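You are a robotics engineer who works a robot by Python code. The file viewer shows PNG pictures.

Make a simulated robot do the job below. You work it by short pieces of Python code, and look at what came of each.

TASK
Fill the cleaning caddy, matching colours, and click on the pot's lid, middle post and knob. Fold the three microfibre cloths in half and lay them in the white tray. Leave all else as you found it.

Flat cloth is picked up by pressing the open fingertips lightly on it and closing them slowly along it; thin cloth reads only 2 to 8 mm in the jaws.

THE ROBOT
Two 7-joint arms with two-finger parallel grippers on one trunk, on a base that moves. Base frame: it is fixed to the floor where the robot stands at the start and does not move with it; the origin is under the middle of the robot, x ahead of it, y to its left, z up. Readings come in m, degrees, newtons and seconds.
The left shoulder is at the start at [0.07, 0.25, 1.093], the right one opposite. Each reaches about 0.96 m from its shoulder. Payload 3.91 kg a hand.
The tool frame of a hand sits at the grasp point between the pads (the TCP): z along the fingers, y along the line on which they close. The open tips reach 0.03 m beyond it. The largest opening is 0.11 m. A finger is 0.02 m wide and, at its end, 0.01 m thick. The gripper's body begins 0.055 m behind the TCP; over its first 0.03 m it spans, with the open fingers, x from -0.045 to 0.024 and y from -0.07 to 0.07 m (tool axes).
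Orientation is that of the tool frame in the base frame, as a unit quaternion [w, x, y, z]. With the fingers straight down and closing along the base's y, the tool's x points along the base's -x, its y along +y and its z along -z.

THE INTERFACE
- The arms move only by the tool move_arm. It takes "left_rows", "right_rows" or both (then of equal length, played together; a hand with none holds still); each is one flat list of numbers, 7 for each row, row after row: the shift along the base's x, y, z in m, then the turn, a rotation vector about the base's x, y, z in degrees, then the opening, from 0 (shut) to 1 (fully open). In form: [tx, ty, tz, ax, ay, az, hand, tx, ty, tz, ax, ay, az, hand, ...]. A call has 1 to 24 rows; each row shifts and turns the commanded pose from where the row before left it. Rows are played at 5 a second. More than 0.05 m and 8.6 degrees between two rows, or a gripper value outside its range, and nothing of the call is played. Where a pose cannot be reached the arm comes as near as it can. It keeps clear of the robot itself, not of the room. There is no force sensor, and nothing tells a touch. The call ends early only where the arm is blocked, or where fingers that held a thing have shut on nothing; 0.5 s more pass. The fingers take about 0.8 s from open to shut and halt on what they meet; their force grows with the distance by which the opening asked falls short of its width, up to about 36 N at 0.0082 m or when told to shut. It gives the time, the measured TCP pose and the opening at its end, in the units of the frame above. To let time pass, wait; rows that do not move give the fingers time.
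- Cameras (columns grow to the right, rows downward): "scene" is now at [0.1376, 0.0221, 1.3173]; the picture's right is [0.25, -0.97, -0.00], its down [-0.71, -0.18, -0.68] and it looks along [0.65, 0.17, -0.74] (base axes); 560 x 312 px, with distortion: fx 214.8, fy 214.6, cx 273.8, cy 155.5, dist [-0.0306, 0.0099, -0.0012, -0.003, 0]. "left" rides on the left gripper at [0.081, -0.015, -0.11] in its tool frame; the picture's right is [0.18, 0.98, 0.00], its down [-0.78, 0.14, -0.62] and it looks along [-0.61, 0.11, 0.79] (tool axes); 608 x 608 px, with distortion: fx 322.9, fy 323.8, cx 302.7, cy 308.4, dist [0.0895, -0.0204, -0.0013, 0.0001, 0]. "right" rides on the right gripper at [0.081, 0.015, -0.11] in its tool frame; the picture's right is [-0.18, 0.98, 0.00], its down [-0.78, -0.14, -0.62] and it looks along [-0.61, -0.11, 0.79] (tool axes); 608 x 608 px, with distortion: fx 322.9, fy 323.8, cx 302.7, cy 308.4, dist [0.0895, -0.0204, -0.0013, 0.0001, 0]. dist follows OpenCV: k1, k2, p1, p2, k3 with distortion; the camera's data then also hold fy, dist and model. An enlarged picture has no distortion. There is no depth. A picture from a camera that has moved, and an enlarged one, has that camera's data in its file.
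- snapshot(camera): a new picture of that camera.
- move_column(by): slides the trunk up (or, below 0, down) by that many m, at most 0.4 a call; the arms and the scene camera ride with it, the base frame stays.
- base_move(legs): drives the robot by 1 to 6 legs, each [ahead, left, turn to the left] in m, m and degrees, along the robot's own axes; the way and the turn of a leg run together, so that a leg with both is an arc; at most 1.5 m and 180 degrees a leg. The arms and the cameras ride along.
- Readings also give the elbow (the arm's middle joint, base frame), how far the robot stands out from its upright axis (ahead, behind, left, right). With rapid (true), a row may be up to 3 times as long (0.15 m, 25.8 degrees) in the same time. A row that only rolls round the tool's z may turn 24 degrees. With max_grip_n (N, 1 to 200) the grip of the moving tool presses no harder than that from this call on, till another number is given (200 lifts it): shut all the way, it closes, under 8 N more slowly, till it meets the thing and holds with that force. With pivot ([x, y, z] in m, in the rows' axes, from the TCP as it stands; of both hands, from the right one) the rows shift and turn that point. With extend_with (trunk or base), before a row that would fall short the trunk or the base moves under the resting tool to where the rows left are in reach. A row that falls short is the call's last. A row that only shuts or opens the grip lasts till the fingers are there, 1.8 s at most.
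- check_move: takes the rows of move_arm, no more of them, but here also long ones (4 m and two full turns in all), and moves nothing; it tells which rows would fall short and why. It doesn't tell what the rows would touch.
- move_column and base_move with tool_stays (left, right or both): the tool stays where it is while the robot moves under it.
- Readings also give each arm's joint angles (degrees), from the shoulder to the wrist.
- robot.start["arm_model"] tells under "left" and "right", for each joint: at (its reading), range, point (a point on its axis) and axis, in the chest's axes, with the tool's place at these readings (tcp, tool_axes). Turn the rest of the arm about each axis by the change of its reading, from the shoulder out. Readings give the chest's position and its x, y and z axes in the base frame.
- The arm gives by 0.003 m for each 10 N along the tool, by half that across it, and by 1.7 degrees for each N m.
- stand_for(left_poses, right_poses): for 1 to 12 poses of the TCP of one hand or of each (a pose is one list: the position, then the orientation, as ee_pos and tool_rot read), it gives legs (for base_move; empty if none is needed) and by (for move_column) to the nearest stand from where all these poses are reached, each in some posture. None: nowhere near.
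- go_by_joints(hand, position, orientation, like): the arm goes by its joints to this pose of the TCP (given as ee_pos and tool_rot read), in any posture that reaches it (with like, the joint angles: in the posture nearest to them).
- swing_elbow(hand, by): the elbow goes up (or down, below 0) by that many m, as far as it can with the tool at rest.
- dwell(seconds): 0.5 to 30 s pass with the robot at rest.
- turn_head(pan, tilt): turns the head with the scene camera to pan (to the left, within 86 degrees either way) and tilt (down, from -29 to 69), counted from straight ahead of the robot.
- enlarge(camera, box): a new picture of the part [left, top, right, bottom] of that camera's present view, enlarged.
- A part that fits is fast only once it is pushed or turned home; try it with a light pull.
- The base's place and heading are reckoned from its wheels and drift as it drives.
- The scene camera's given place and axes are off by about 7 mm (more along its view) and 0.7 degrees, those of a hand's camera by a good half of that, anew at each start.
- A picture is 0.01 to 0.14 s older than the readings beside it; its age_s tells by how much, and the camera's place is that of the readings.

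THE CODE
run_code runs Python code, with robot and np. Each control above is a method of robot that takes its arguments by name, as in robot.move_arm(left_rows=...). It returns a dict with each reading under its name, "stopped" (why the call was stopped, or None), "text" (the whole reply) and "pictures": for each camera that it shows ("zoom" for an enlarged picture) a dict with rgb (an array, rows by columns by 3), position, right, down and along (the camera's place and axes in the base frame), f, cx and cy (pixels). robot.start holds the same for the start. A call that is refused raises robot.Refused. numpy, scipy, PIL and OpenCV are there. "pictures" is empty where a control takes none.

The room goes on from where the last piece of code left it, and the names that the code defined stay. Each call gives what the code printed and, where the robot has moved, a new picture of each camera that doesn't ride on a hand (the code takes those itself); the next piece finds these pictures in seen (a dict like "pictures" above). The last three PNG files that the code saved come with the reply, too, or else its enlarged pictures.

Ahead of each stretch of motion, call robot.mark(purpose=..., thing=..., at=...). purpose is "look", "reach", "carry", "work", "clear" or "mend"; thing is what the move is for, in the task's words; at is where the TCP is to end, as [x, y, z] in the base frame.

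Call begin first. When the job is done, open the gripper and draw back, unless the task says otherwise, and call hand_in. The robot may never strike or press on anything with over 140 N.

Request:
begin()

```text
The code runs in /workdir/runs/start0.
time: 0.0
left_ee_pos: [0.5382, 0.2946, 1.0287]
left_tool_rot: [0.004, 0.002, 1.0, -0.003]
left_finger_gap: 0.1102
left_joint angles: [108.4, 56.8, -93.7, 108.7, 103.0, -97.2, 52.3]
left_elbow: [0.2942, 0.574, 1.1659]
right_ee_pos: [0.5982, -0.1385, 1.0326]
right_tool_rot: [-0.004, 0.001, 1.0, 0.001]
right_finger_gap: 0.1102
right_joint angles: [104.8, 33.4, -90.9, 94.5, -76.8, 96.2, -118.2]
right_elbow: [0.4029, -0.4538, 1.181]
trunk travel left (down, up): [-0.528, 0.412]
robot x, y, heading: [0.0011, 0.0011, -0.2]
stands out: [0.65, 0.29, 0.65, 0.52]
chest position: [0.0044, 0.0005, 1.0929]
chest axes: [[1.0, 0.0, -0.004], [0.0, 1.0, -0.0006], [0.004, 0.0006, 1.0]]
head pan, tilt: [14.5, 47.2]
at 0 s; pictures: scene
```

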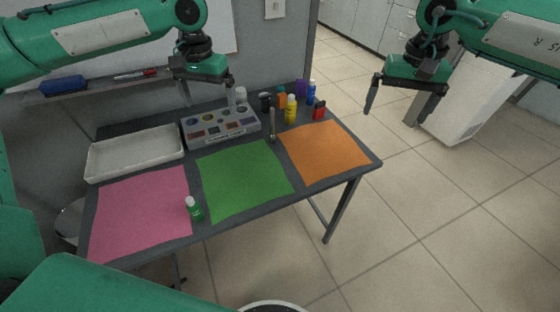

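```python
from PIL import Image
import cv2, json
print({k:v for k,v in robot.start.items() if k not in('pictures','text')})
def save(p,name): Image.fromarray(p['rgb']).save(name)
r=robot.enlarge(camera='scene',box=[170,60,350,170]); z1=r['pictures']['zoom']; save(z1,'z1.png'); print({k:v for k,v in z1.items() if k!='rgb'}, z1['rgb'].shape)
r=robot.snapshot(camera='left'); L0=r['pictures']['left']; save(L0,'l0.png'); print({k:v for k,v in L0.items() if k!='rgb'})
r=robot.snapshot(camera='right'); R0=r['pictures']['right']; save(R0,'r0.png')
```

```text
{'stopped': None, 'time': 0.0, 'left_ee_pos': [0.5382, 0.2946, 1.0287], 'left_tool_rot': [0.004, 0.002, 1.0, -0.003], 'left_finger_gap': 0.1102, 'left_joint angles': [108.4, 56.8, -93.7, 108.7, 103.0, -97.2, 52.3], 'left_elbow': [0.2942, 0.574, 1.1659], 'right_ee_pos': [0.5982, -0.1385, 1.0326], 'right_tool_rot': [-0.004, 0.001, 1.0, 0.001], 'right_finger_gap': 0.1102, 'right_joint angles': [104.8, 33.4, -90.9, 94.5, -76.8, 96.2, -118.2], 'right_elbow': [0.4029, -0.4538, 1.181], 'trunk travel left (down, up)': [-0.528, 0.412], 'robot x, y, heading': [0.0011, 0.0011, -0.2], 'stands out': [0.65, 0.29, 0.65, 0.52], 'chest position': [0.0044, 0.0005, 1.0929], 'chest axes': [[1.0, 0.0, -0.004], [0.0, 1.0, -0.0006], [0.004, 0.0006, 1.0]], 'head pan, tilt': [14.5, 47.2], 'arm_model': {'left': {'at': [108.4, 56.79, -93.72, 108.75, 103.02, -97.21, 52.32], 'range': [[-66.0, 170.0], [-23.0, 147.0], [-147.0, 147.0], [2.0, 144.0], [-164.0, 164.0], [-115.0, 115.0], [-172.0, 172.0]], 'point': [[0.0656, 0.1737, 0.0007], [0.0656, 0.2493, 0.0008], [0.1279, 0.3497, 0.0218], [0.2895, 0.573, 0.075], [0.3758, 0.4922, 0.096], [0.5273, 0.2943, 0.1306], [0.5281, 0.2941, 0.0756]], 'axis': [[0.0, -1.0, -0.0006], [-0.3194, -0.0006, 0.9476], [-0.5191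, -0.8365, -0.1754], [0.2673, 0.0361, -0.9629], [-0.602, 0.7866, -0.1376], [-0.7933, -0.6087, -0.0091], [-0.0146, 0.0041, 0.9999]], 'slides': [False, False, False, False, False, False, False], 'tcp': [0.53, 0.2935, -0.0594], 'tool_axes': [[-0.9999, 0.0033, -0.0146], [0.0033, 1.0, -0.004], [0.0146, -0.0041, -0.9999]]}, 'right': {'at': [104.77, 33.44, -90.9, 94.55, -76.84, 96.2, -118.15], 'range': [[-66.0, 170.0], [-23.0, 147.0], [-147.0, 147.0], [2.0, 144.0], [-164.0, 164.0], [-115.0, 115.0], [-172.0, 172.0]], 'point': [[0.0656, -0.1751, 0.0005], [0.0656, -0.2507, 0.0004], [0.1623, -0.3168, 0.0263], [0.3988, -0.4545, 0.0892], [0.4714, -0.3605, 0.1068], [0.5898, -0.1403, 0.1346], [0.5898, -0.1401, 0.0796]], 'axis': [[0.0, -1.0, -0.0006], [0.2588, 0.0006, -0.9659], [0.806, -0.5512, 0.2156], [-0.2504, 0.0125, 0.9681], [0.4707, 0.8753, 0.1105], [-0.8808, 0.4735, 0.0013], [0.0001, 0.0028, -1.0]], 'slides': [False, False, False, False, False, False, False], 'tcp': [0.5899, -0.1397, -0.0554], 'tool_axes': [[-1.0, 0.0019, -0.0001], [0.0019, 1.0, 0.0028], [0.0001, 0.0028, -1.0]]}}}
{'position': array([0.1376, 0.0221, 1.3173]), 'right': array([ 2.508e-01, -9.680e-01, -4.000e-04]), 'down': array([-0.7129, -0.1844, -0.6766]), 'along': array([ 0.6549,  0.17  , -0.7363]), 'f': 602.7, 'cx': 317.8, 'cy': 270.7, 'age_s': 0.108} (312, 560, 3)
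{'position': array([0.4574, 0.282 , 1.138 ]), 'right': array([-0.1756,  0.9845, -0.0061]), 'down': array([0.7726, 0.1417, 0.6188]), 'along': array([ 0.6101,  0.104 , -0.7855]), 'f': 322.9, 'cx': 302.7, 'cy': 308.4, 'fy': 323.8, 'dist': array([ 0.0895, -0.0204, -0.0013,  0.0001,  0.    ]), 'model': 'radial', 'age_s': 0.088}
at 0 s; pictures: z1.png, l0.png, r0.png
```

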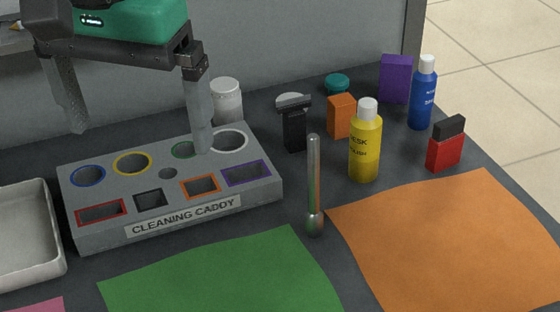

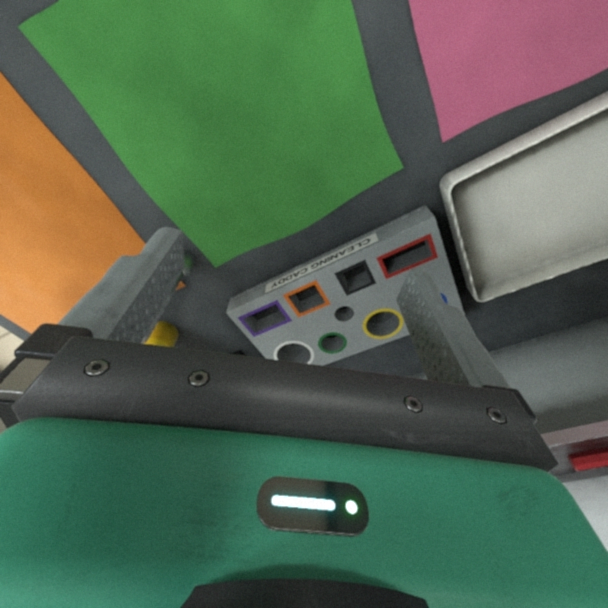

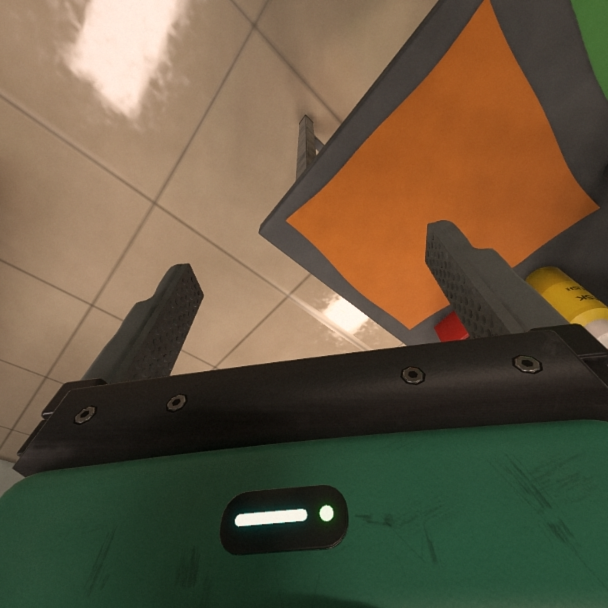

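```python
def zoom(cam,box,name=None):
    p=robot.enlarge(camera=cam,box=box)['pictures']['zoom']
    if name: save(p,name)
    return p
def up(p,name,s=2):
    im=Image.fromarray(p['rgb']); im.resize((im.width*s,im.height*s),Image.LANCZOS).save(name)
za=zoom('scene',[245,72,338,124]); up(za,'za.png')
zb=zoom('scene',[175,95,268,152]); up(zb,'zb.png')
zc=zoom('scene',[150,180,243,232]); up(zc,'zc.png')
```

```text
at 0 s; pictures: za.png, zb.png, zc.png
```

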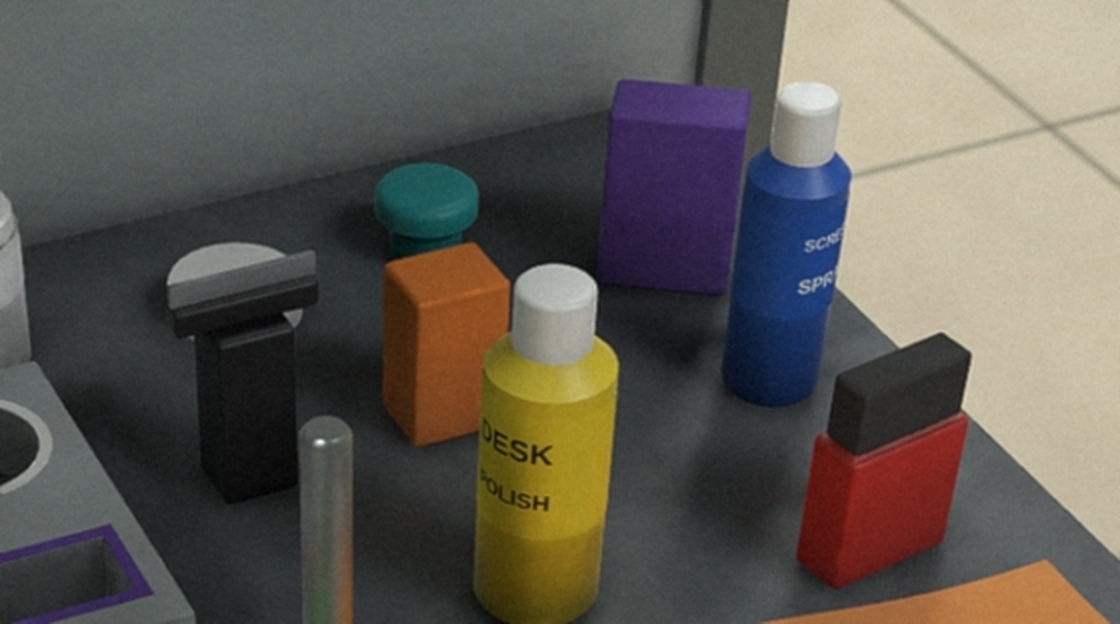

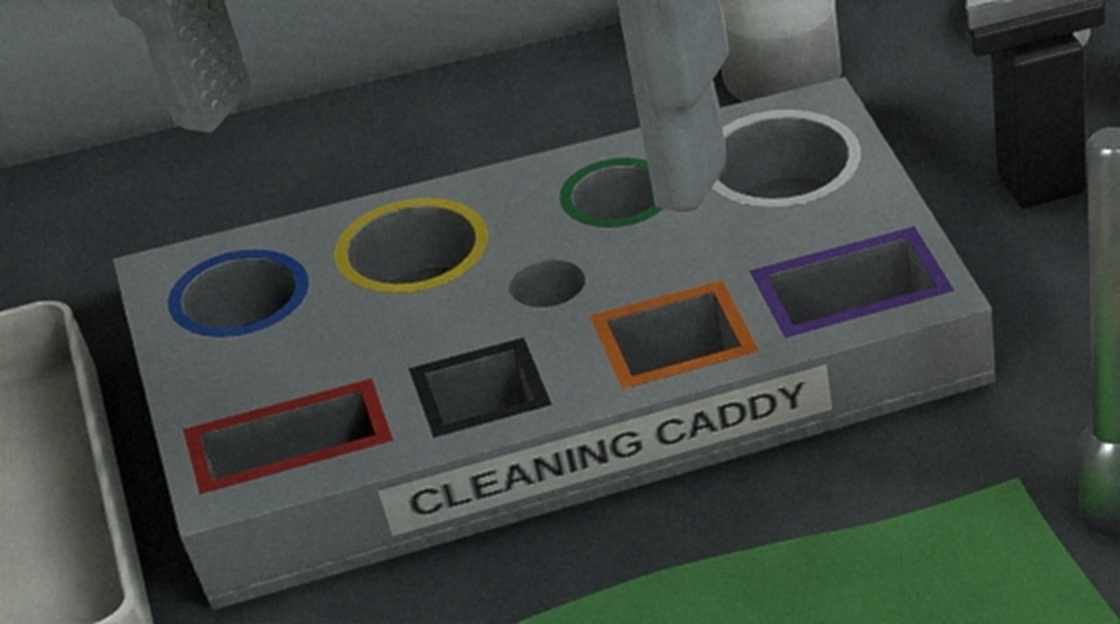

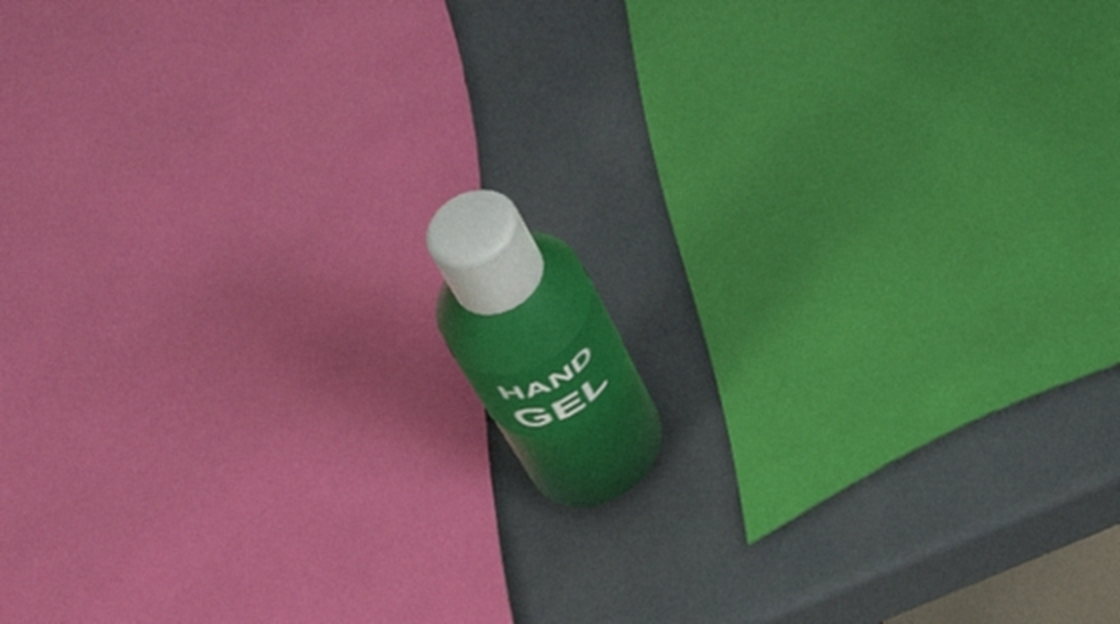

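```python
zd=zoom('scene',[205,75,298,127]); up(zd,'za.png')
ze=zoom('scene',[235,98,328,150]); up(ze,'zb.png')
zf=zoom('scene',[60,100,260,212]); up(zf,'zc.png')
```

```text
at 0 s; pictures: za.png, zb.png, zc.png
```

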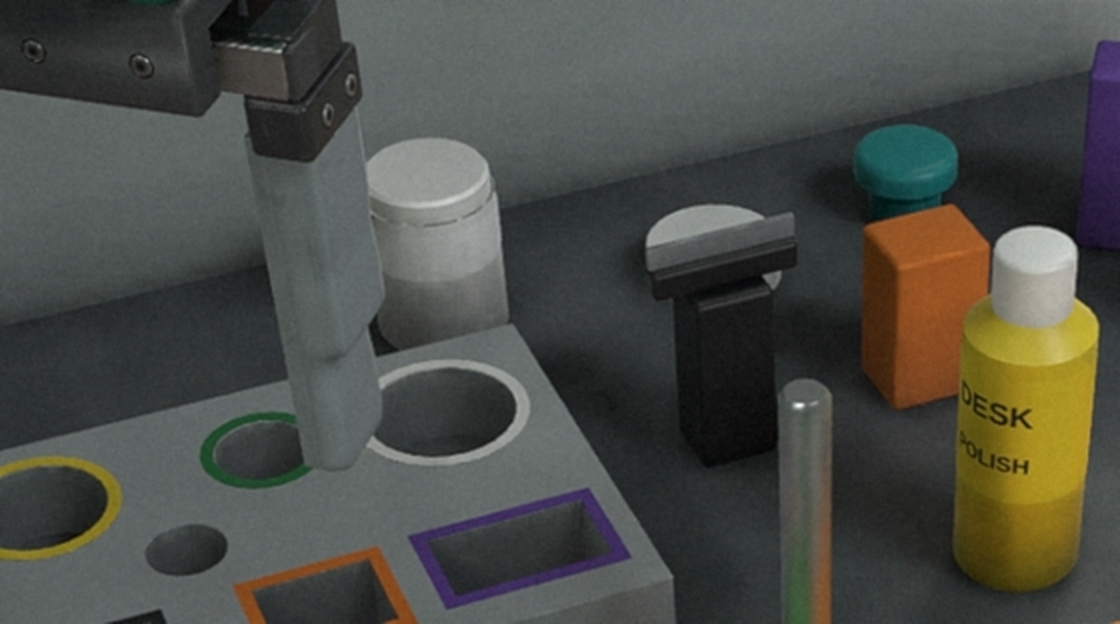

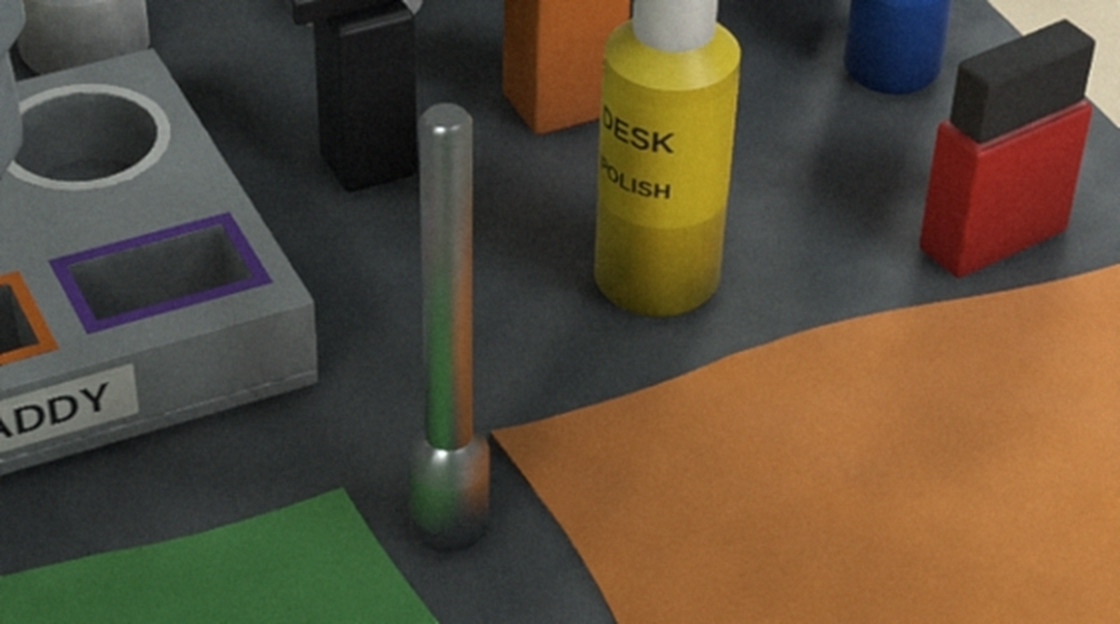

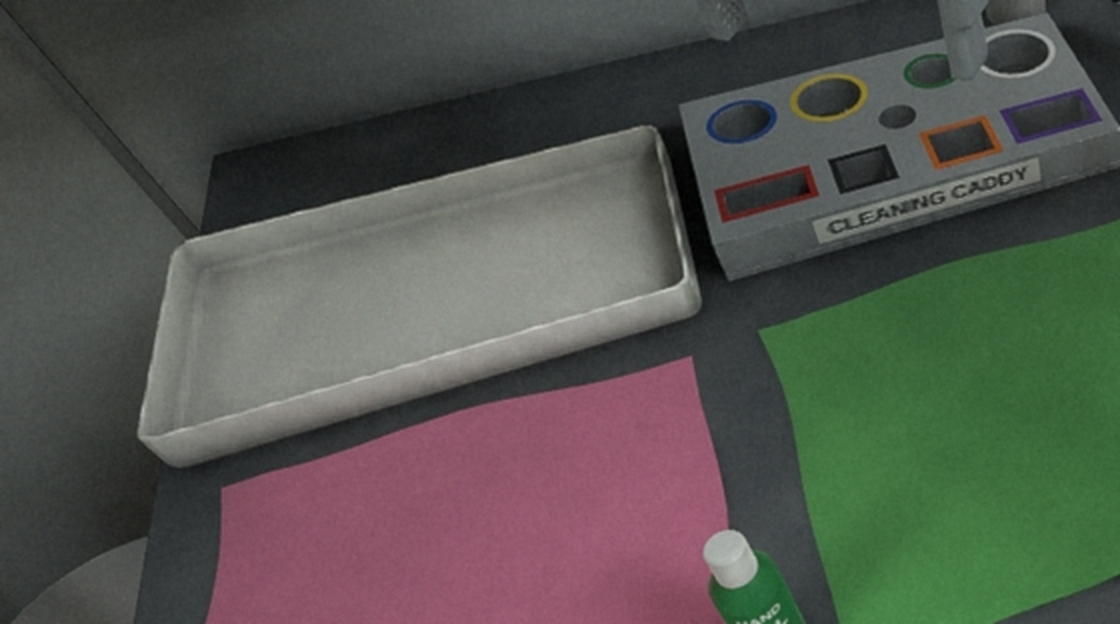

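```python
from scipy.spatial.transform import Rotation as Rot
np.set_printoptions(precision=4,suppress=True,linewidth=160)
def K(p): return np.array([[p['f'],0,p['cx']],[0,p.get('fy',p['f']),p['cy']],[0,0,1.]])
def Dd(p): return np.array(p.get('dist',np.zeros(5)),float)
def Rc(p):
    M=np.array([p['right'],p['down'],p['along']],float).T
    u,s,vt=np.linalg.svd(M); return u@vt
def ray(p,uv):
    n=cv2.undistortPointsIter(np.array(uv,float).reshape(-1,1,2),K(p),Dd(p),None,None,(cv2.TERM_CRITERIA_COUNT|cv2.TERM_CRITERIA_EPS,50,1e-9)).reshape(-1,2)
    d=np.c_[n,np.ones(len(n))]@Rc(p).T
    d/=np.linalg.norm(d,axis=1)[:,None]
    return d if np.ndim(uv)>1 else d[0]
def onz(p,uv,z):
    d=ray(p,uv); o=np.array(p['position'])
    if d.ndim==1: return o+d*(z-o[2])/d[2]
    return o+d*((z-o[2])/d[:,2])[:,None]
def proj(p,X):
    X=np.array(X,float); Xc=(X.reshape(-1,3)-p['position'])@Rc(p)
    uv=cv2.projectPoints(Xc.reshape(-1,1,3),np.zeros(3),np.zeros(3),K(p),Dd(p))[0].reshape(-1,2)
    return uv if X.ndim>1 else uv[0]
def tri(obs):
    A=np.zeros((3,3));b=np.zeros(3);L=[]
    for p,uv in obs:
        d=ray(p,uv);o=np.array(p['position']);M=np.eye(3)-np.outer(d,d);A+=M;b+=M@o;L.append((M,o))
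    X=np.linalg.solve(A,b); return X,[round(float(np.linalg.norm(M@(X-o))),4) for M,o in L]
S0=robot.start['pictures']['scene']; print({k:v for k,v in S0.items() if k!='rgb'})
lz=zoom('left',[210,150,490,430]); up(lz,'za.png'); print({k:v for k,v in lz.items() if k!='rgb'})
up(S0,'zb.png',3)
rz=zoom('right',[250,0,608,358]); up(rz,'zc.png')
```

```text
{'position': array([0.1376, 0.0221, 1.3173]), 'right': array([ 0.2508, -0.968 , -0.0004]), 'down': array([-0.7129, -0.1844, -0.6766]), 'along': array([ 0.6549,  0.17  , -0.7363]), 'f': 214.8, 'cx': 273.8, 'cy': 155.5, 'fy': 214.6, 'dist': array([-0.0306,  0.0099, -0.0012, -0.003 ,  0.    ]), 'model': 'radial', 'age_s': 0.108}
{'position': array([0.4574, 0.282 , 1.138 ]), 'right': array([-0.1756,  0.9845, -0.0061]), 'down': array([0.7726, 0.1417, 0.6188]), 'along': array([ 0.6101,  0.104 , -0.7855]), 'f': 715.4, 'cx': 203.8, 'cy': 342.2, 'age_s': 0.088}
at 0 s; pictures: za.png, zb.png, zc.png
```

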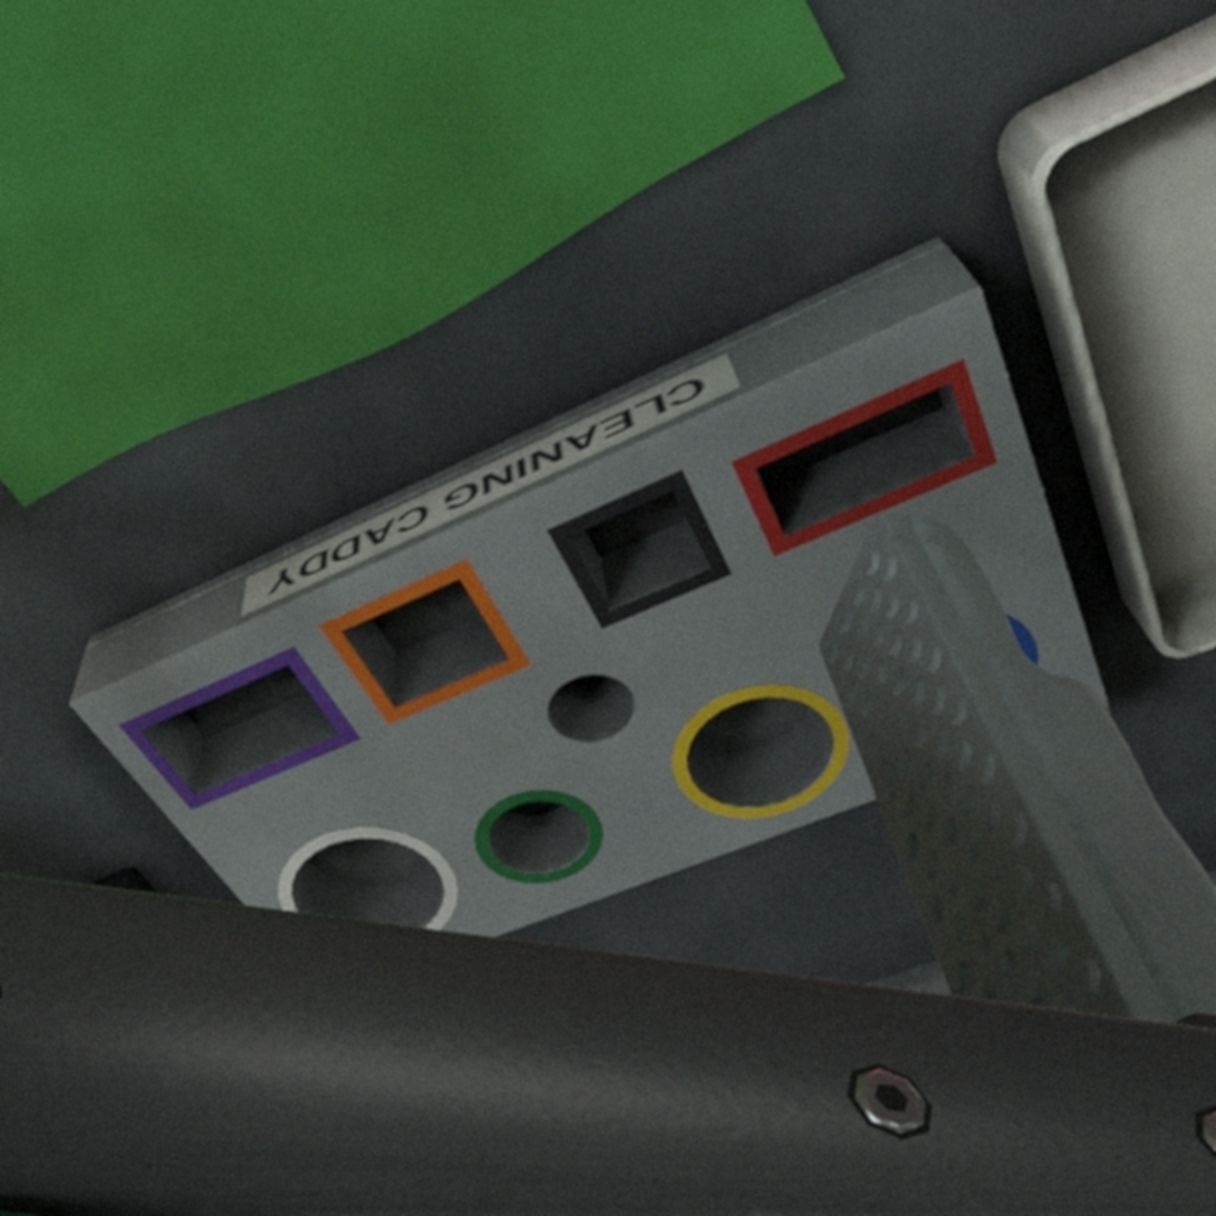

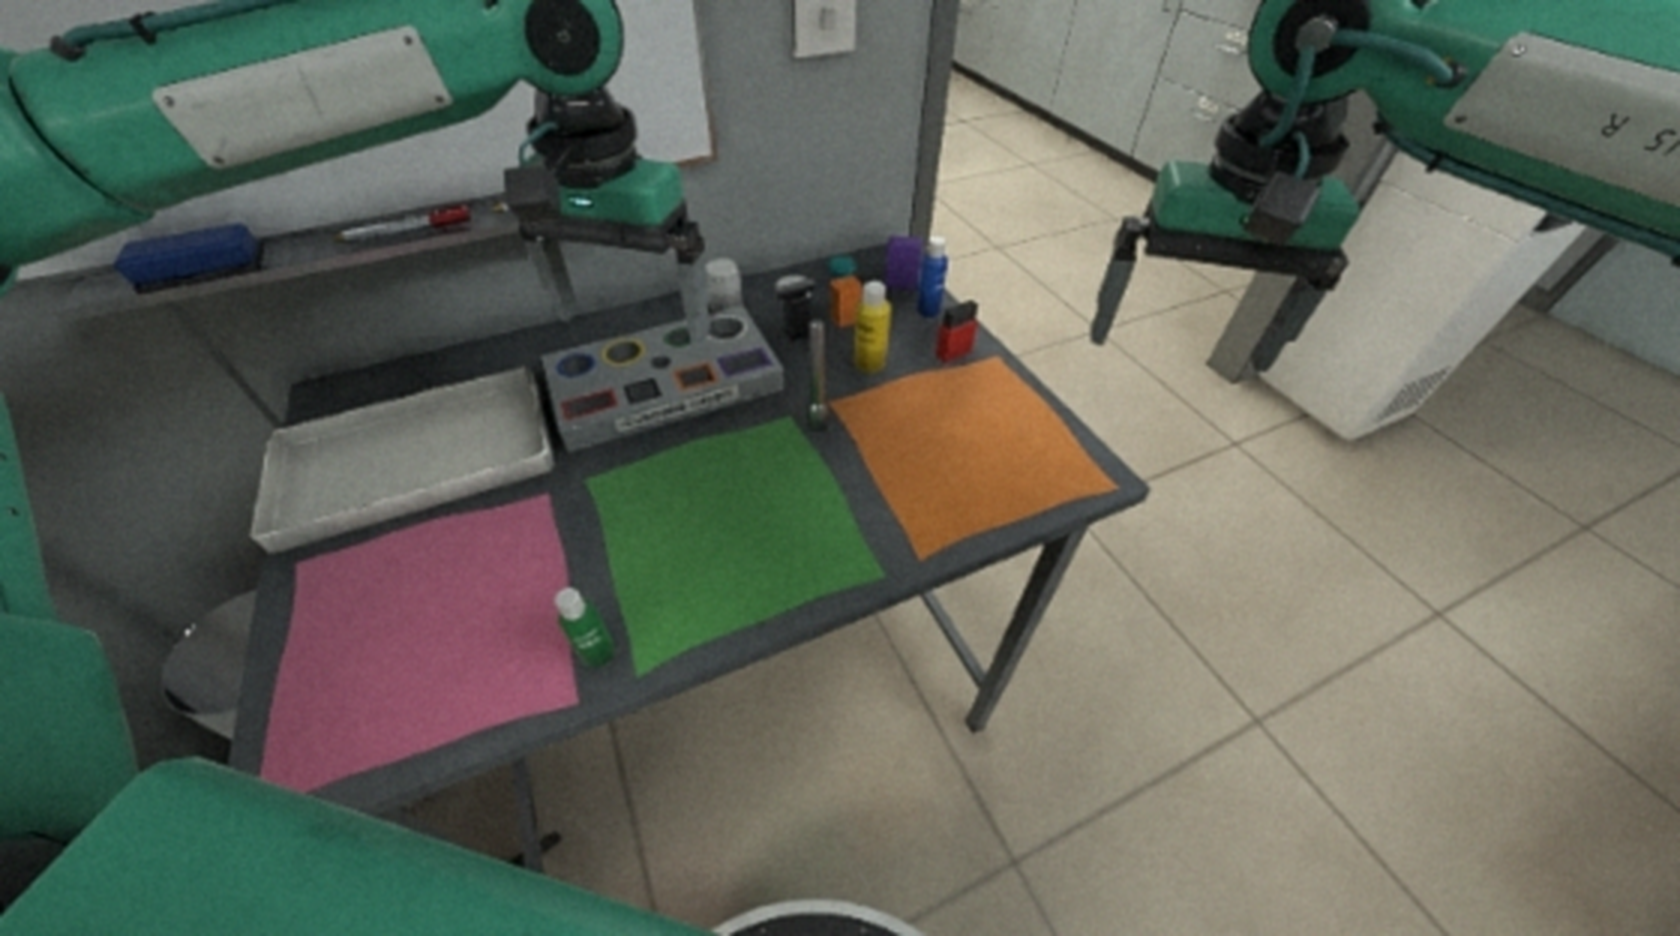

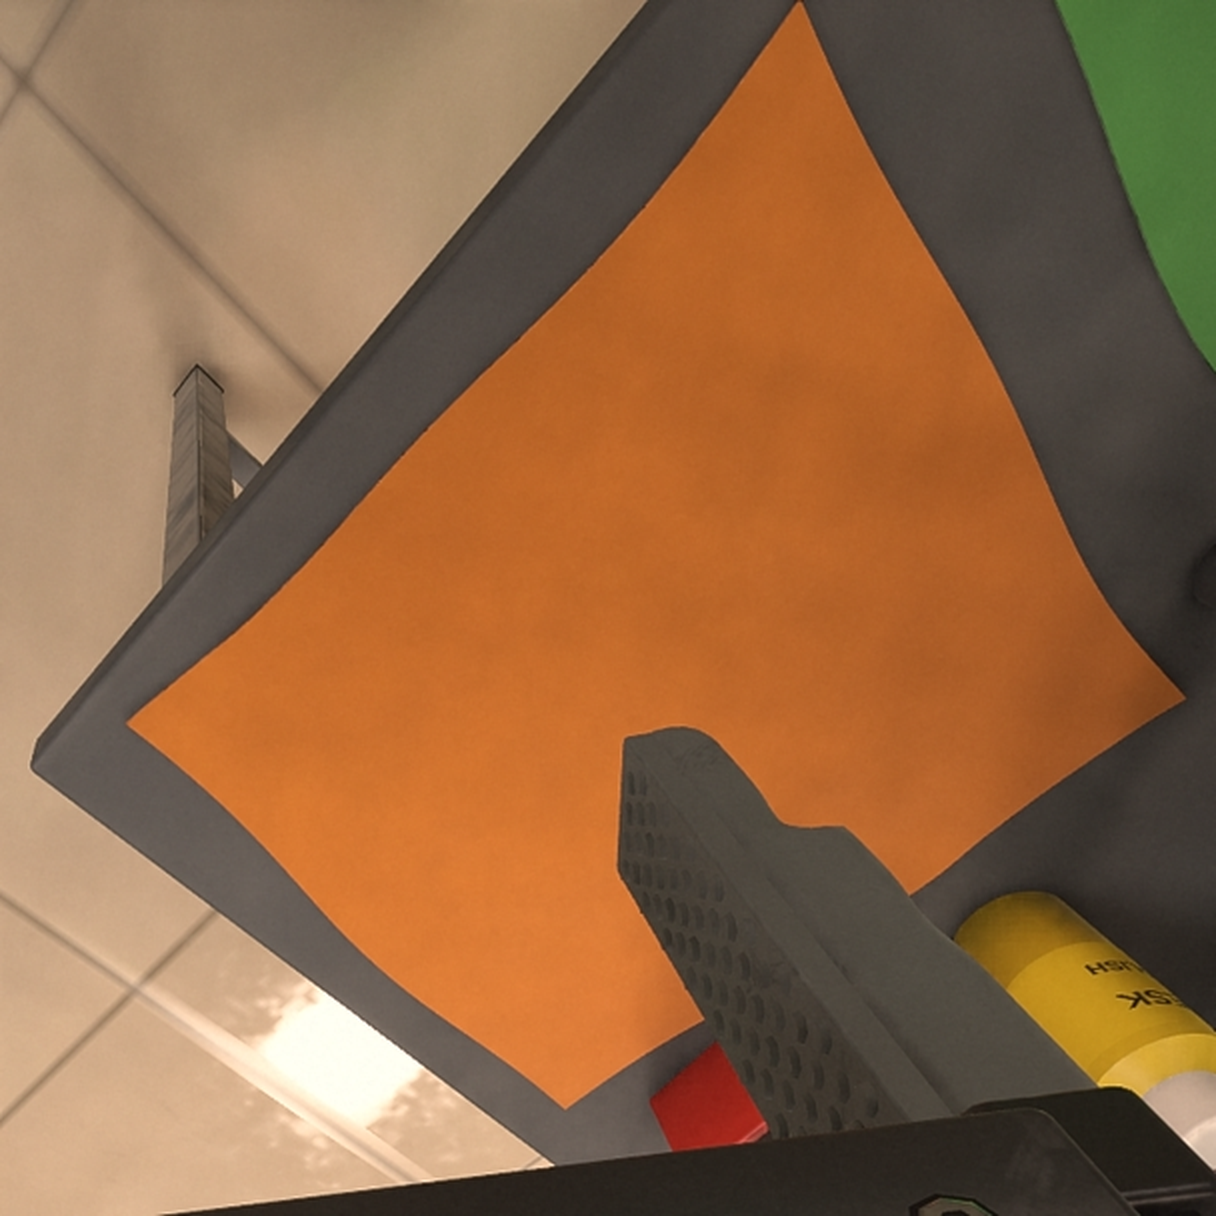

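```python
def h(U,s=2): return (np.array(U,float)+0.5)/s-0.5
pairs={'topFL':((184,536),(982,289)),'topFR':((990,309),(71,703)),'botFL':((213,608),(939,238)),'botFR':((995,381),(91,640)),
'redFarL':((184,429),(996,461)),'redFarR':((374,379),(775,555)),'redNearR':((392,441),(733,462)),'redNearL':((200,493),(963,361)),
'purFarL':((750,270),(359,739)),'purFarR':((916,227),(193,808)),'purNearR':((953,291),(121,725)),'purNearL':((788,337),(294,648)),'greenFR':((1019,479),(25,506))}
for k,(a,b) in pairs.items(): print(k,*tri([(zb,h(a)),(lz,h(b))]))
print('greenFL',*tri([(zf,h((759,330))),(lz,h((845,77)))]))
print('orange FL',*tri([(ze,h((490,431))),(rz,h((1186,698)))]))
print('orange NL',*tri([(S0,h((922,560),3)),(rz,h((801,1)))]))
print('orange NR',*tri([(S0,h((1118,487),3)),(rz,h((127,722)))]))
print('orange FR',*tri([(S0,h((998,357),3)),(rz,h((567,1108)))]))
print('table NR',*tri([(S0,h((1148,488),3)),(rz,h((32,767)))]))
```

```text
topFL [0.5707 0.4413 0.8049] [0.0003, 0.0003]
topFR [0.7393 0.2282 0.8069] [0.0001, 0.0001]
botFL [0.57   0.4403 0.7734] [0.0004, 0.0004]
botFR [0.7406 0.2283 0.7735] [0.0002, 0.0002]
redFarL [0.6124 0.4632 0.8088] [0.0003, 0.0003]
redFarR [0.6516 0.4165 0.8075] [0.0003, 0.0003]
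redNearR [0.6259 0.3967 0.8069] [0.0002, 0.0002]
redNearL [0.5882 0.4443 0.8068] [0.0004, 0.0004]
purFarL [0.7357 0.3146 0.8094] [0.0, 0.0]
purFarR [0.7763 0.2674 0.8068] [0.0004, 0.0004]
purNearR [0.745  0.2434 0.8073] [0.0, 0.0]
purNearL [0.708  0.2909 0.8061] [0.0003, 0.0003]
greenFR [0.6961 0.2065 0.771 ] [0.0001, 0.0001]
greenFL [0.5368 0.4018 0.7727] [0.0, 0.0]
orange FL [0.7109 0.1628 0.7903] [0.0015, 0.0015]
orange NL [0.5159 0.0192 0.7854] [0.0017, 0.0017]
orange NR [ 0.6537 -0.1709  0.7967] [0.0028, 0.0028]
orange FR [ 0.8375 -0.0309  0.8039] [0.0009, 0.0009]
table NR [ 0.6657 -0.2053  0.7909] [0.0025, 0.0025]
at 0 s; pictures: none, as the robot has not moved
```

```python
th=np.radians(38.4); nU=np.array([np.cos(th),np.sin(th)]); nV=np.array([-np.sin(th),np.cos(th)])
def uv_(X): return np.array([X[:2]@nU,X[:2]@nV,X[2]])
zt=0.775
for k,U in dict(tabNR=(1148,488),tabFL=(293,382),tabNLish=(232,762),tabFRish=(890,235),pinkNL=(263,772),pinkNR=(578,703),pinkFL=(297,563),pinkFR=(549,494),grNL=(637,675),grNR=(884,577),grFL=(586,480),grFR=(790,418),orNL=(922,560),orNR=(1118,487),orFL=(832,405),orFR=(998,357),trayNL=(270,555),trayNR=(553,470),green=(597,650),post=(818,422),yellow=(871,364),red=(957,352),blue=(930,310),purple=(903,287),orange=(848,320),black=(798,333),pot=(722,305)).items():
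    X=onz(S0,h(U,3),zt); print(k,X,uv_(X))
for k,U in dict(legfoot=(975,728),leg2=(555,838)).items():
    X=onz(S0,h(U,3),0); print(k,X,uv_(X))
for z in (0.2,0.3,0.4,0.6): print('base rim',z,onz(S0,h((820,900),3),z),onz(S0,h((720,932),3),z),onz(S0,h((925,932),3),z))
zg=zoom('scene',[0,0,250,140]); up(zg,'za.png')
zh=zoom('scene',[0,170,250,310]); up(zh,'zb.png')
lz2=zoom('left',[400,300,608,508]); up(lz2,'zc.png',1)
```

```text
tabNR [ 0.681  -0.2146  0.775 ] [ 0.4004 -0.5912  0.775 ]
tabFL [0.593  0.8594 0.775 ] [0.9985 0.3052 0.775 ]
tabNLish [0.1836 0.529  0.775 ] [0.4725 0.3005 0.775 ]
tabFRish [1.1752 0.1705 0.775 ] [ 1.0269 -0.5963  0.775 ]
pinkNL [0.1838 0.4983 0.775 ] [0.4535 0.2763 0.775 ]
pinkNR [0.3009 0.2811 0.775 ] [0.4104 0.0334 0.775 ]
pinkFL [0.3581 0.6296 0.775 ] [0.6717 0.271  0.775 ]
pinkFR [0.5057 0.4292 0.775 ] [0.6629 0.0222 0.775 ]
grNL [0.3372 0.2432 0.775 ] [ 0.4153 -0.0189  0.775 ]
grNR [0.4925 0.0512 0.775 ] [ 0.4178 -0.2658  0.775 ]
grFL [0.5347 0.3996 0.775 ] [ 0.6673 -0.019   0.775 ]
grFR [0.69   0.2066 0.775 ] [ 0.6691 -0.2667  0.775 ]
orNL [0.522  0.0177 0.775 ] [ 0.4201 -0.3103  0.775 ]
orNR [ 0.674  -0.1815  0.775 ] [ 0.4155 -0.5609  0.775 ]
orFL [0.7262 0.1623 0.775 ] [ 0.6699 -0.3238  0.775 ]
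orFR [ 0.8781 -0.0334  0.775 ] [ 0.6674 -0.5716  0.775 ]
trayNL [0.3591 0.6644 0.775 ] [0.6941 0.2976 0.775 ]
trayNR [0.539  0.4437 0.775 ] [0.698  0.0129 0.775 ]
green [0.35   0.2888 0.775 ] [0.4537 0.009  0.775 ]
post [0.6918 0.1714 0.775 ] [ 0.6486 -0.2953  0.775 ]
yellow [0.8191 0.1314 0.775 ] [ 0.7235 -0.4058  0.775 ]
red [0.8749 0.0222 0.775 ] [ 0.6994 -0.526   0.775 ]
blue [0.9664 0.0723 0.775 ] [ 0.8023 -0.5436  0.775 ]
purple [1.018  0.1215 0.775 ] [ 0.8733 -0.5371  0.775 ]
orange [0.9106 0.1841 0.775 ] [ 0.828  -0.4213  0.775 ]
black [0.8618 0.2455 0.775 ] [ 0.8279 -0.3429  0.775 ]
pot [0.901  0.3744 0.775 ] [ 0.9387 -0.2662  0.775 ]
legfoot [ 0.6888 -0.1564  0.    ] [ 0.4426 -0.5504  0.    ]
leg2 [0.294  0.5668 0.    ] [0.5825 0.2616 0.    ]
base rim 0.2 [0.2947 0.0656 0.2   ] [0.2213 0.1937 0.2   ] [ 0.2937 -0.0902  0.2   ]
base rim 0.3 [0.2806 0.0617 0.3   ] [0.2138 0.1784 0.3   ] [ 0.2797 -0.0801  0.3   ]
base rim 0.4 [0.2666 0.0578 0.4   ] [0.2063 0.163  0.4   ] [ 0.2657 -0.0701  0.4   ]
base rim 0.6 [0.2384 0.05   0.6   ] [0.1913 0.1323 0.6   ] [ 0.2378 -0.05    0.6   ]
at 0 s; pictures: za.png, zb.png, zc.png
```

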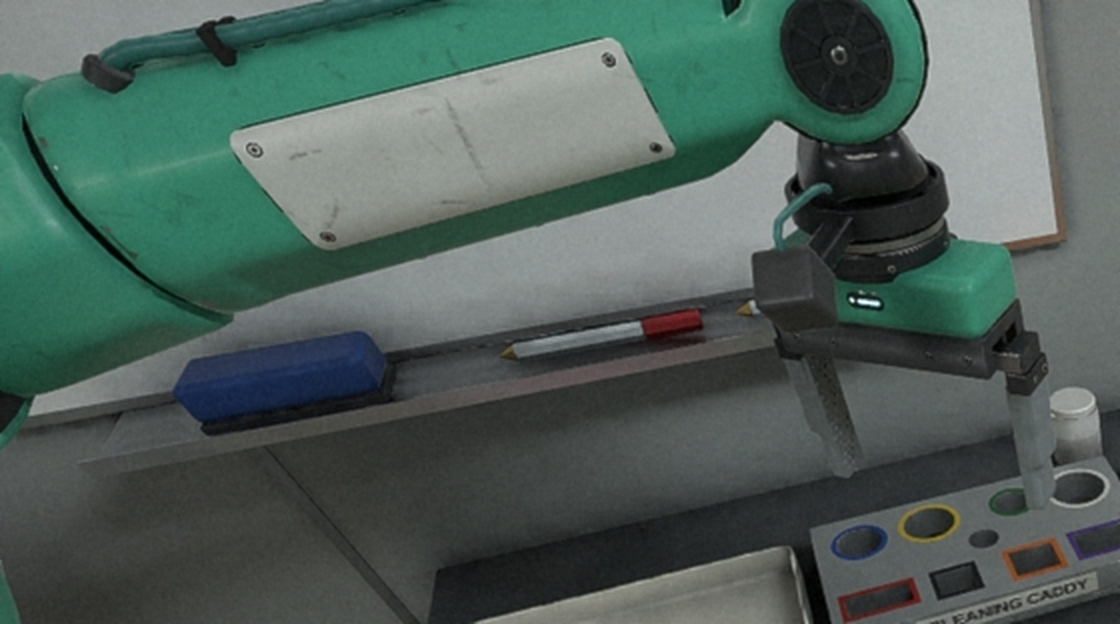

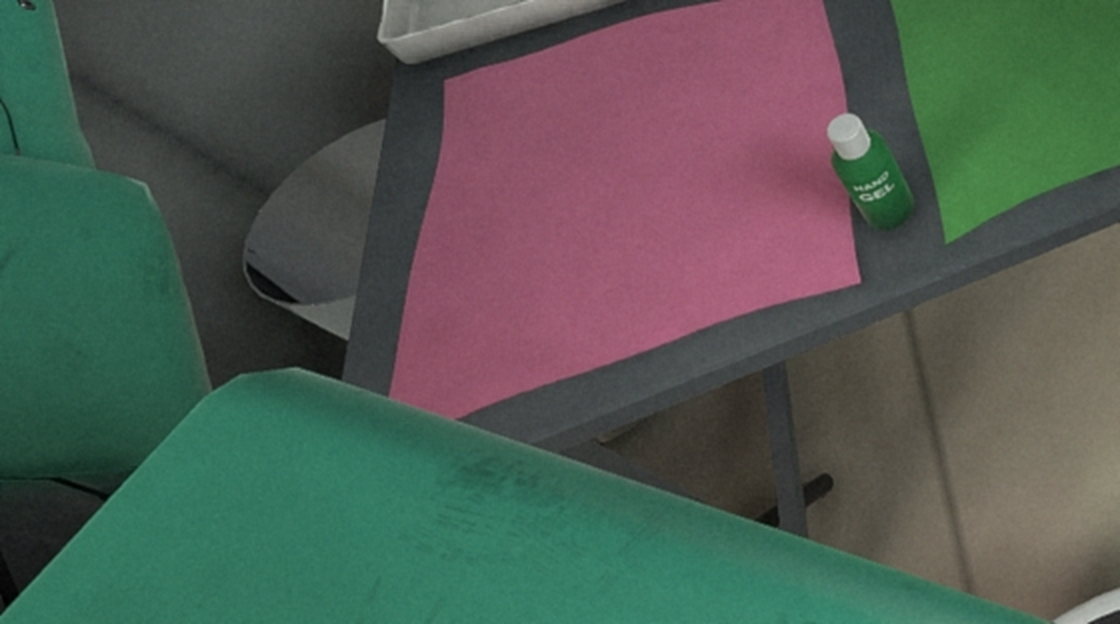

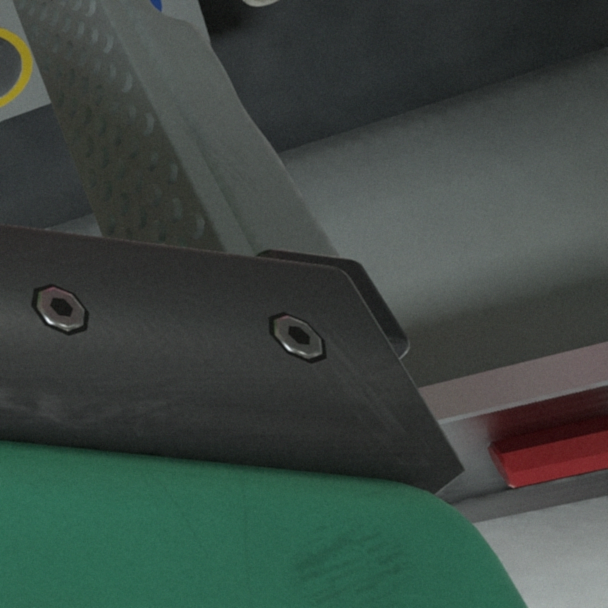

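```python
from PIL import ImageDraw
def W(u,v,z): 
    u,v,z=np.broadcast_arrays(np.array(u,float),np.array(v,float),np.array(z,float))
    return np.stack([u*nU[0]+v*nV[0],u*nU[1]+v*nV[1],z],-1)
def rect(p,z,u0,u1,v0,v1,res=0.00025):
    # picture up = +u, picture left = +v
    us=np.arange(u1,u0,-res); vs=np.arange(v1,v0,-res)
    V,U=np.meshgrid(vs,us); P=W(U,V,z).reshape(-1,3)
    Xc=(P-p['position'])@Rc(p); x=Xc[:,0]/Xc[:,2]; y=Xc[:,1]/Xc[:,2]
    k1,k2,p1,p2,k3=Dd(p); r2=x*x+y*y; s=1+k1*r2+k2*r2*r2
    xd=x*s+2*p1*x*y+p2*(r2+2*x*x); yd=y*s+p1*(r2+2*y*y)+2*p2*x*y
    mx=(xd*p['f']+p['cx']); my=(yd*p.get('fy',p['f'])+p['cy'])
    bad=(Xc[:,2]<=0.01)|(r2>3.0); mx[bad]=-9; my[bad]=-9
    return cv2.remap(p['rgb'],mx.reshape(U.shape).astype(np.float32),my.reshape(U.shape).astype(np.float32),cv2.INTER_CUBIC)
def grid(img,u1,v1,res,step=0.02,gain=1.0):
    im=Image.fromarray(np.clip(img.astype(float)*gain,0,255).astype(np.uint8)); d=ImageDraw.Draw(im,'RGBA')
    for u in np.arange(np.floor(u1/step)*step,u1-im.height*res,-step):
        y=(u1-u)/res; d.line([(0,y),(im.width,y)],fill=(255,255,0,50)); d.text((2,y),'%.2f'%u,fill=(255,255,0))
    for v in np.arange(np.floor(v1/step)*step,v1-im.width*res,-step):
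        x=(v1-v)/res; d.line([(x,0),(x,im.height)],fill=(255,255,0,50)); d.text((x+2,2),'%.2f'%v,fill=(255,255,0))
    return im
grid(rect(zb,0.807,0.70,0.88,-0.30,0.01),0.88,0.01,0.00025,gain=1.5).save('za.png')
grid(rect(lz,0.807,0.70,0.88,-0.30,0.01),0.88,0.01,0.00025,gain=1.5).save('zb.png')
X,e=tri([(zg,h((702,320))),(lz2,(503,465))]); print('marker cap',uv_(X),e)
```

```text
marker cap [0.9471 0.0148 0.9666] [0.0006, 0.0006]
at 0 s; pictures: za.png, zb.png
```

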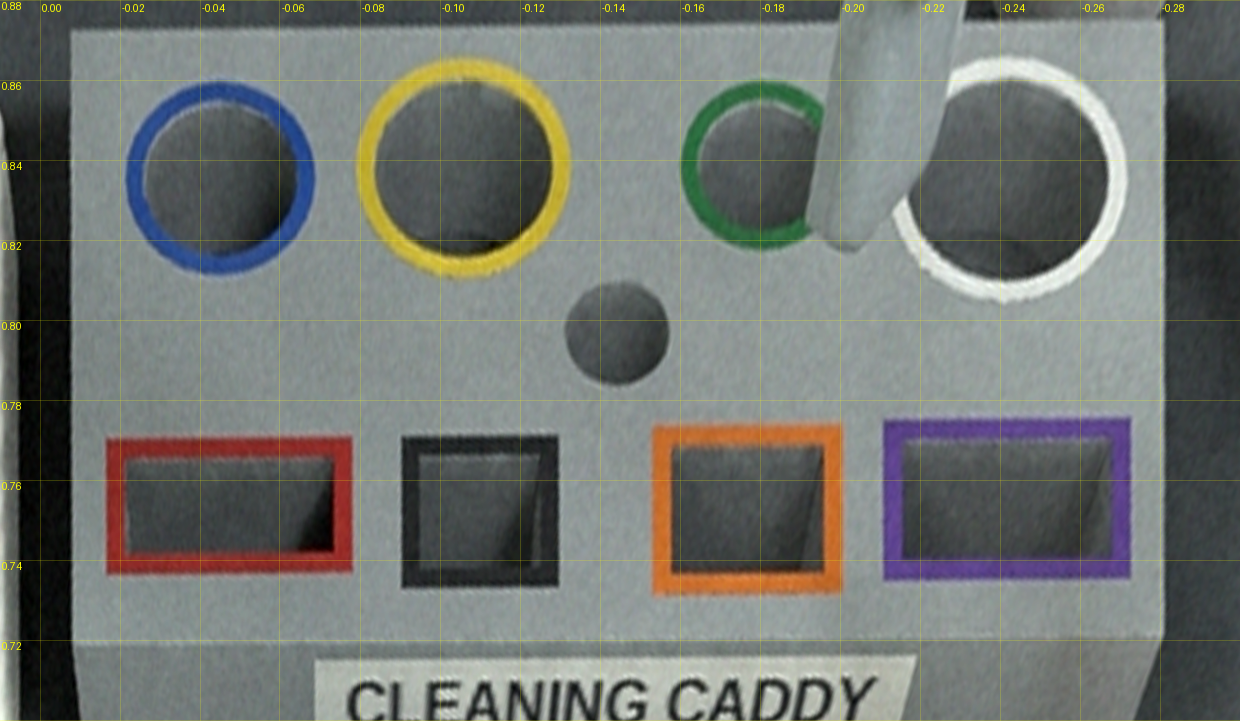

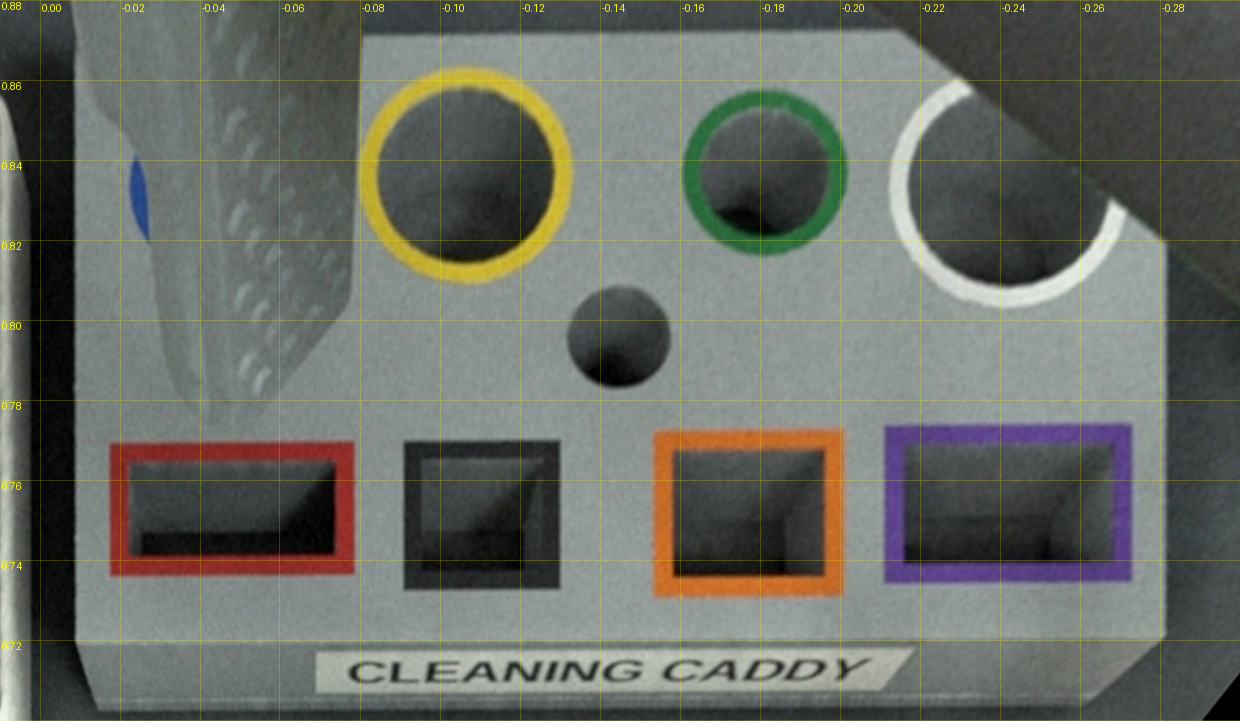

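```python
from scipy.optimize import least_squares
def circ(c,r,z,n=72):
    a=np.linspace(0,2*np.pi,n); return np.c_[c[0]+r*np.cos(a),c[1]+r*np.sin(a),np.full(n,z)]
def over(p,curves,name,s=2,gain=1.0,crop=None):
    im=Image.fromarray(np.clip(p['rgb'].astype(float)*gain,0,255).astype(np.uint8)); im=im.resize((im.width*s,im.height*s),Image.LANCZOS); d=ImageDraw.Draw(im)
    for c in curves:
        c=np.array(c,float)
        q=(proj(p,c.reshape(-1,3))+0.5)*s-0.5
        if len(q)==1: x,y=q[0]; d.line([(x-6,y),(x+6,y)],fill=(255,0,255)); d.line([(x,y-6),(x,y+6)],fill=(255,0,255))
        else: d.line([tuple(x) for x in q],fill=(255,0,255),width=1)
    if crop: im=im.crop(crop)
    im.save(name)
def side_d(p,uv,c):
    d=ray(p,uv); o=np.array(p['position']); n=np.array([-d[1],d[0]]); n/=np.linalg.norm(n); return abs((np.array(c[:2])-o[:2])@n)
def rim_d(p,uv,c,z): return np.linalg.norm(onz(p,uv,z)[:2]-c[:2])
zt=0.773
def f(x):
    c=x[:2];r,rc,zc_=x[2:5]; R=[]
    for U in [(441,335),(490,425),(535,485),(586,268),(625,350),(658,415)]: R.append(side_d(zc,h(U),c)-r)
    for U in [(560,502),(590,505),(630,490),(655,462)]: R.append(rim_d(zc,h(U),c,zt)-r)
    for U in [(427,238),(445,203),(480,190),(510,200)]: R.append(rim_d(zc,h(U),c,zc_)-rc)
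    for U in [(440,268),(452,293),(527,228),(540,253)]: R.append(side_d(zc,h(U),c)-rc)
    return R
s=least_squares(f,[0.35,0.289,0.015,0.009,0.86]); print(s.x,s.fun)
G=s.x
over(zc,[circ(G,G[2],zt),circ(G,G[3],G[4]),circ(G,G[3],G[4]-0.02),circ(G,G[2],G[4]-0.028)],'za.png')
def onu(p,uvp,u):
    d=ray(p,uvp);o=np.array(p['position']); t=(u-o[:2]@nU)/(d[:2]@nU); return o+t*d
print('board corner',uv_(onu(zg,h((1066,243)),0.99)),'ledge L',uv_(onu(zg,h((80,462)),0.91)),'ledge seen to',uv_(onu(zg,h((775,335)),0.91)))
```

```text
[0.3483 0.2873 0.0153 0.009  0.8682] [-0.0001  0.0009 -0.0006  0.0003 -0.0002 -0.0001 -0.0007 -0.0004  0.0003  0.0005 -0.0001  0.0002 -0.0001 -0.0002 -0.      0.0004 -0.0001 -0.0001]
board corner [ 0.99   -0.299   0.9595] ledge L [0.91   0.4032 0.9634] ledge seen to [ 0.91   -0.0349  0.9617]
at 0 s; pictures: za.png
```

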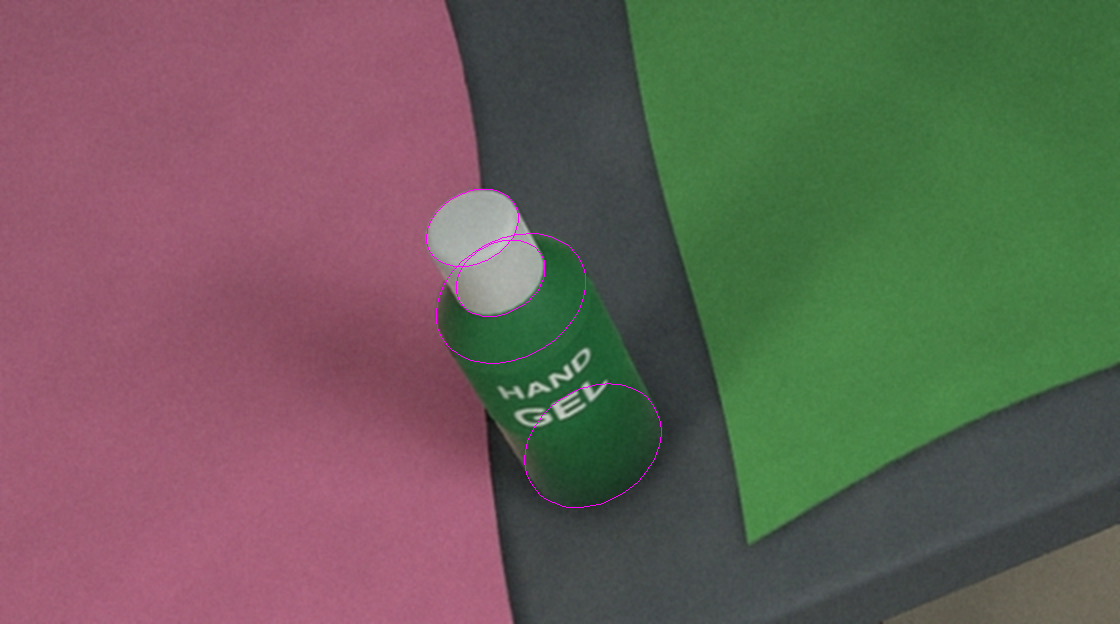

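```python
lz3=zoom('left',[270,275,390,395]); over(lz3,[],'za.png',gain=1.6)
lz4=zoom('left',[325,215,445,335]); over(lz4,[],'zb.png',gain=1.6)
lz5=zoom('left',[225,255,345,375]); over(lz5,[],'zc.png',gain=1.6)
```

```text
at 0 s; pictures: za.png, zb.png, zc.png
```

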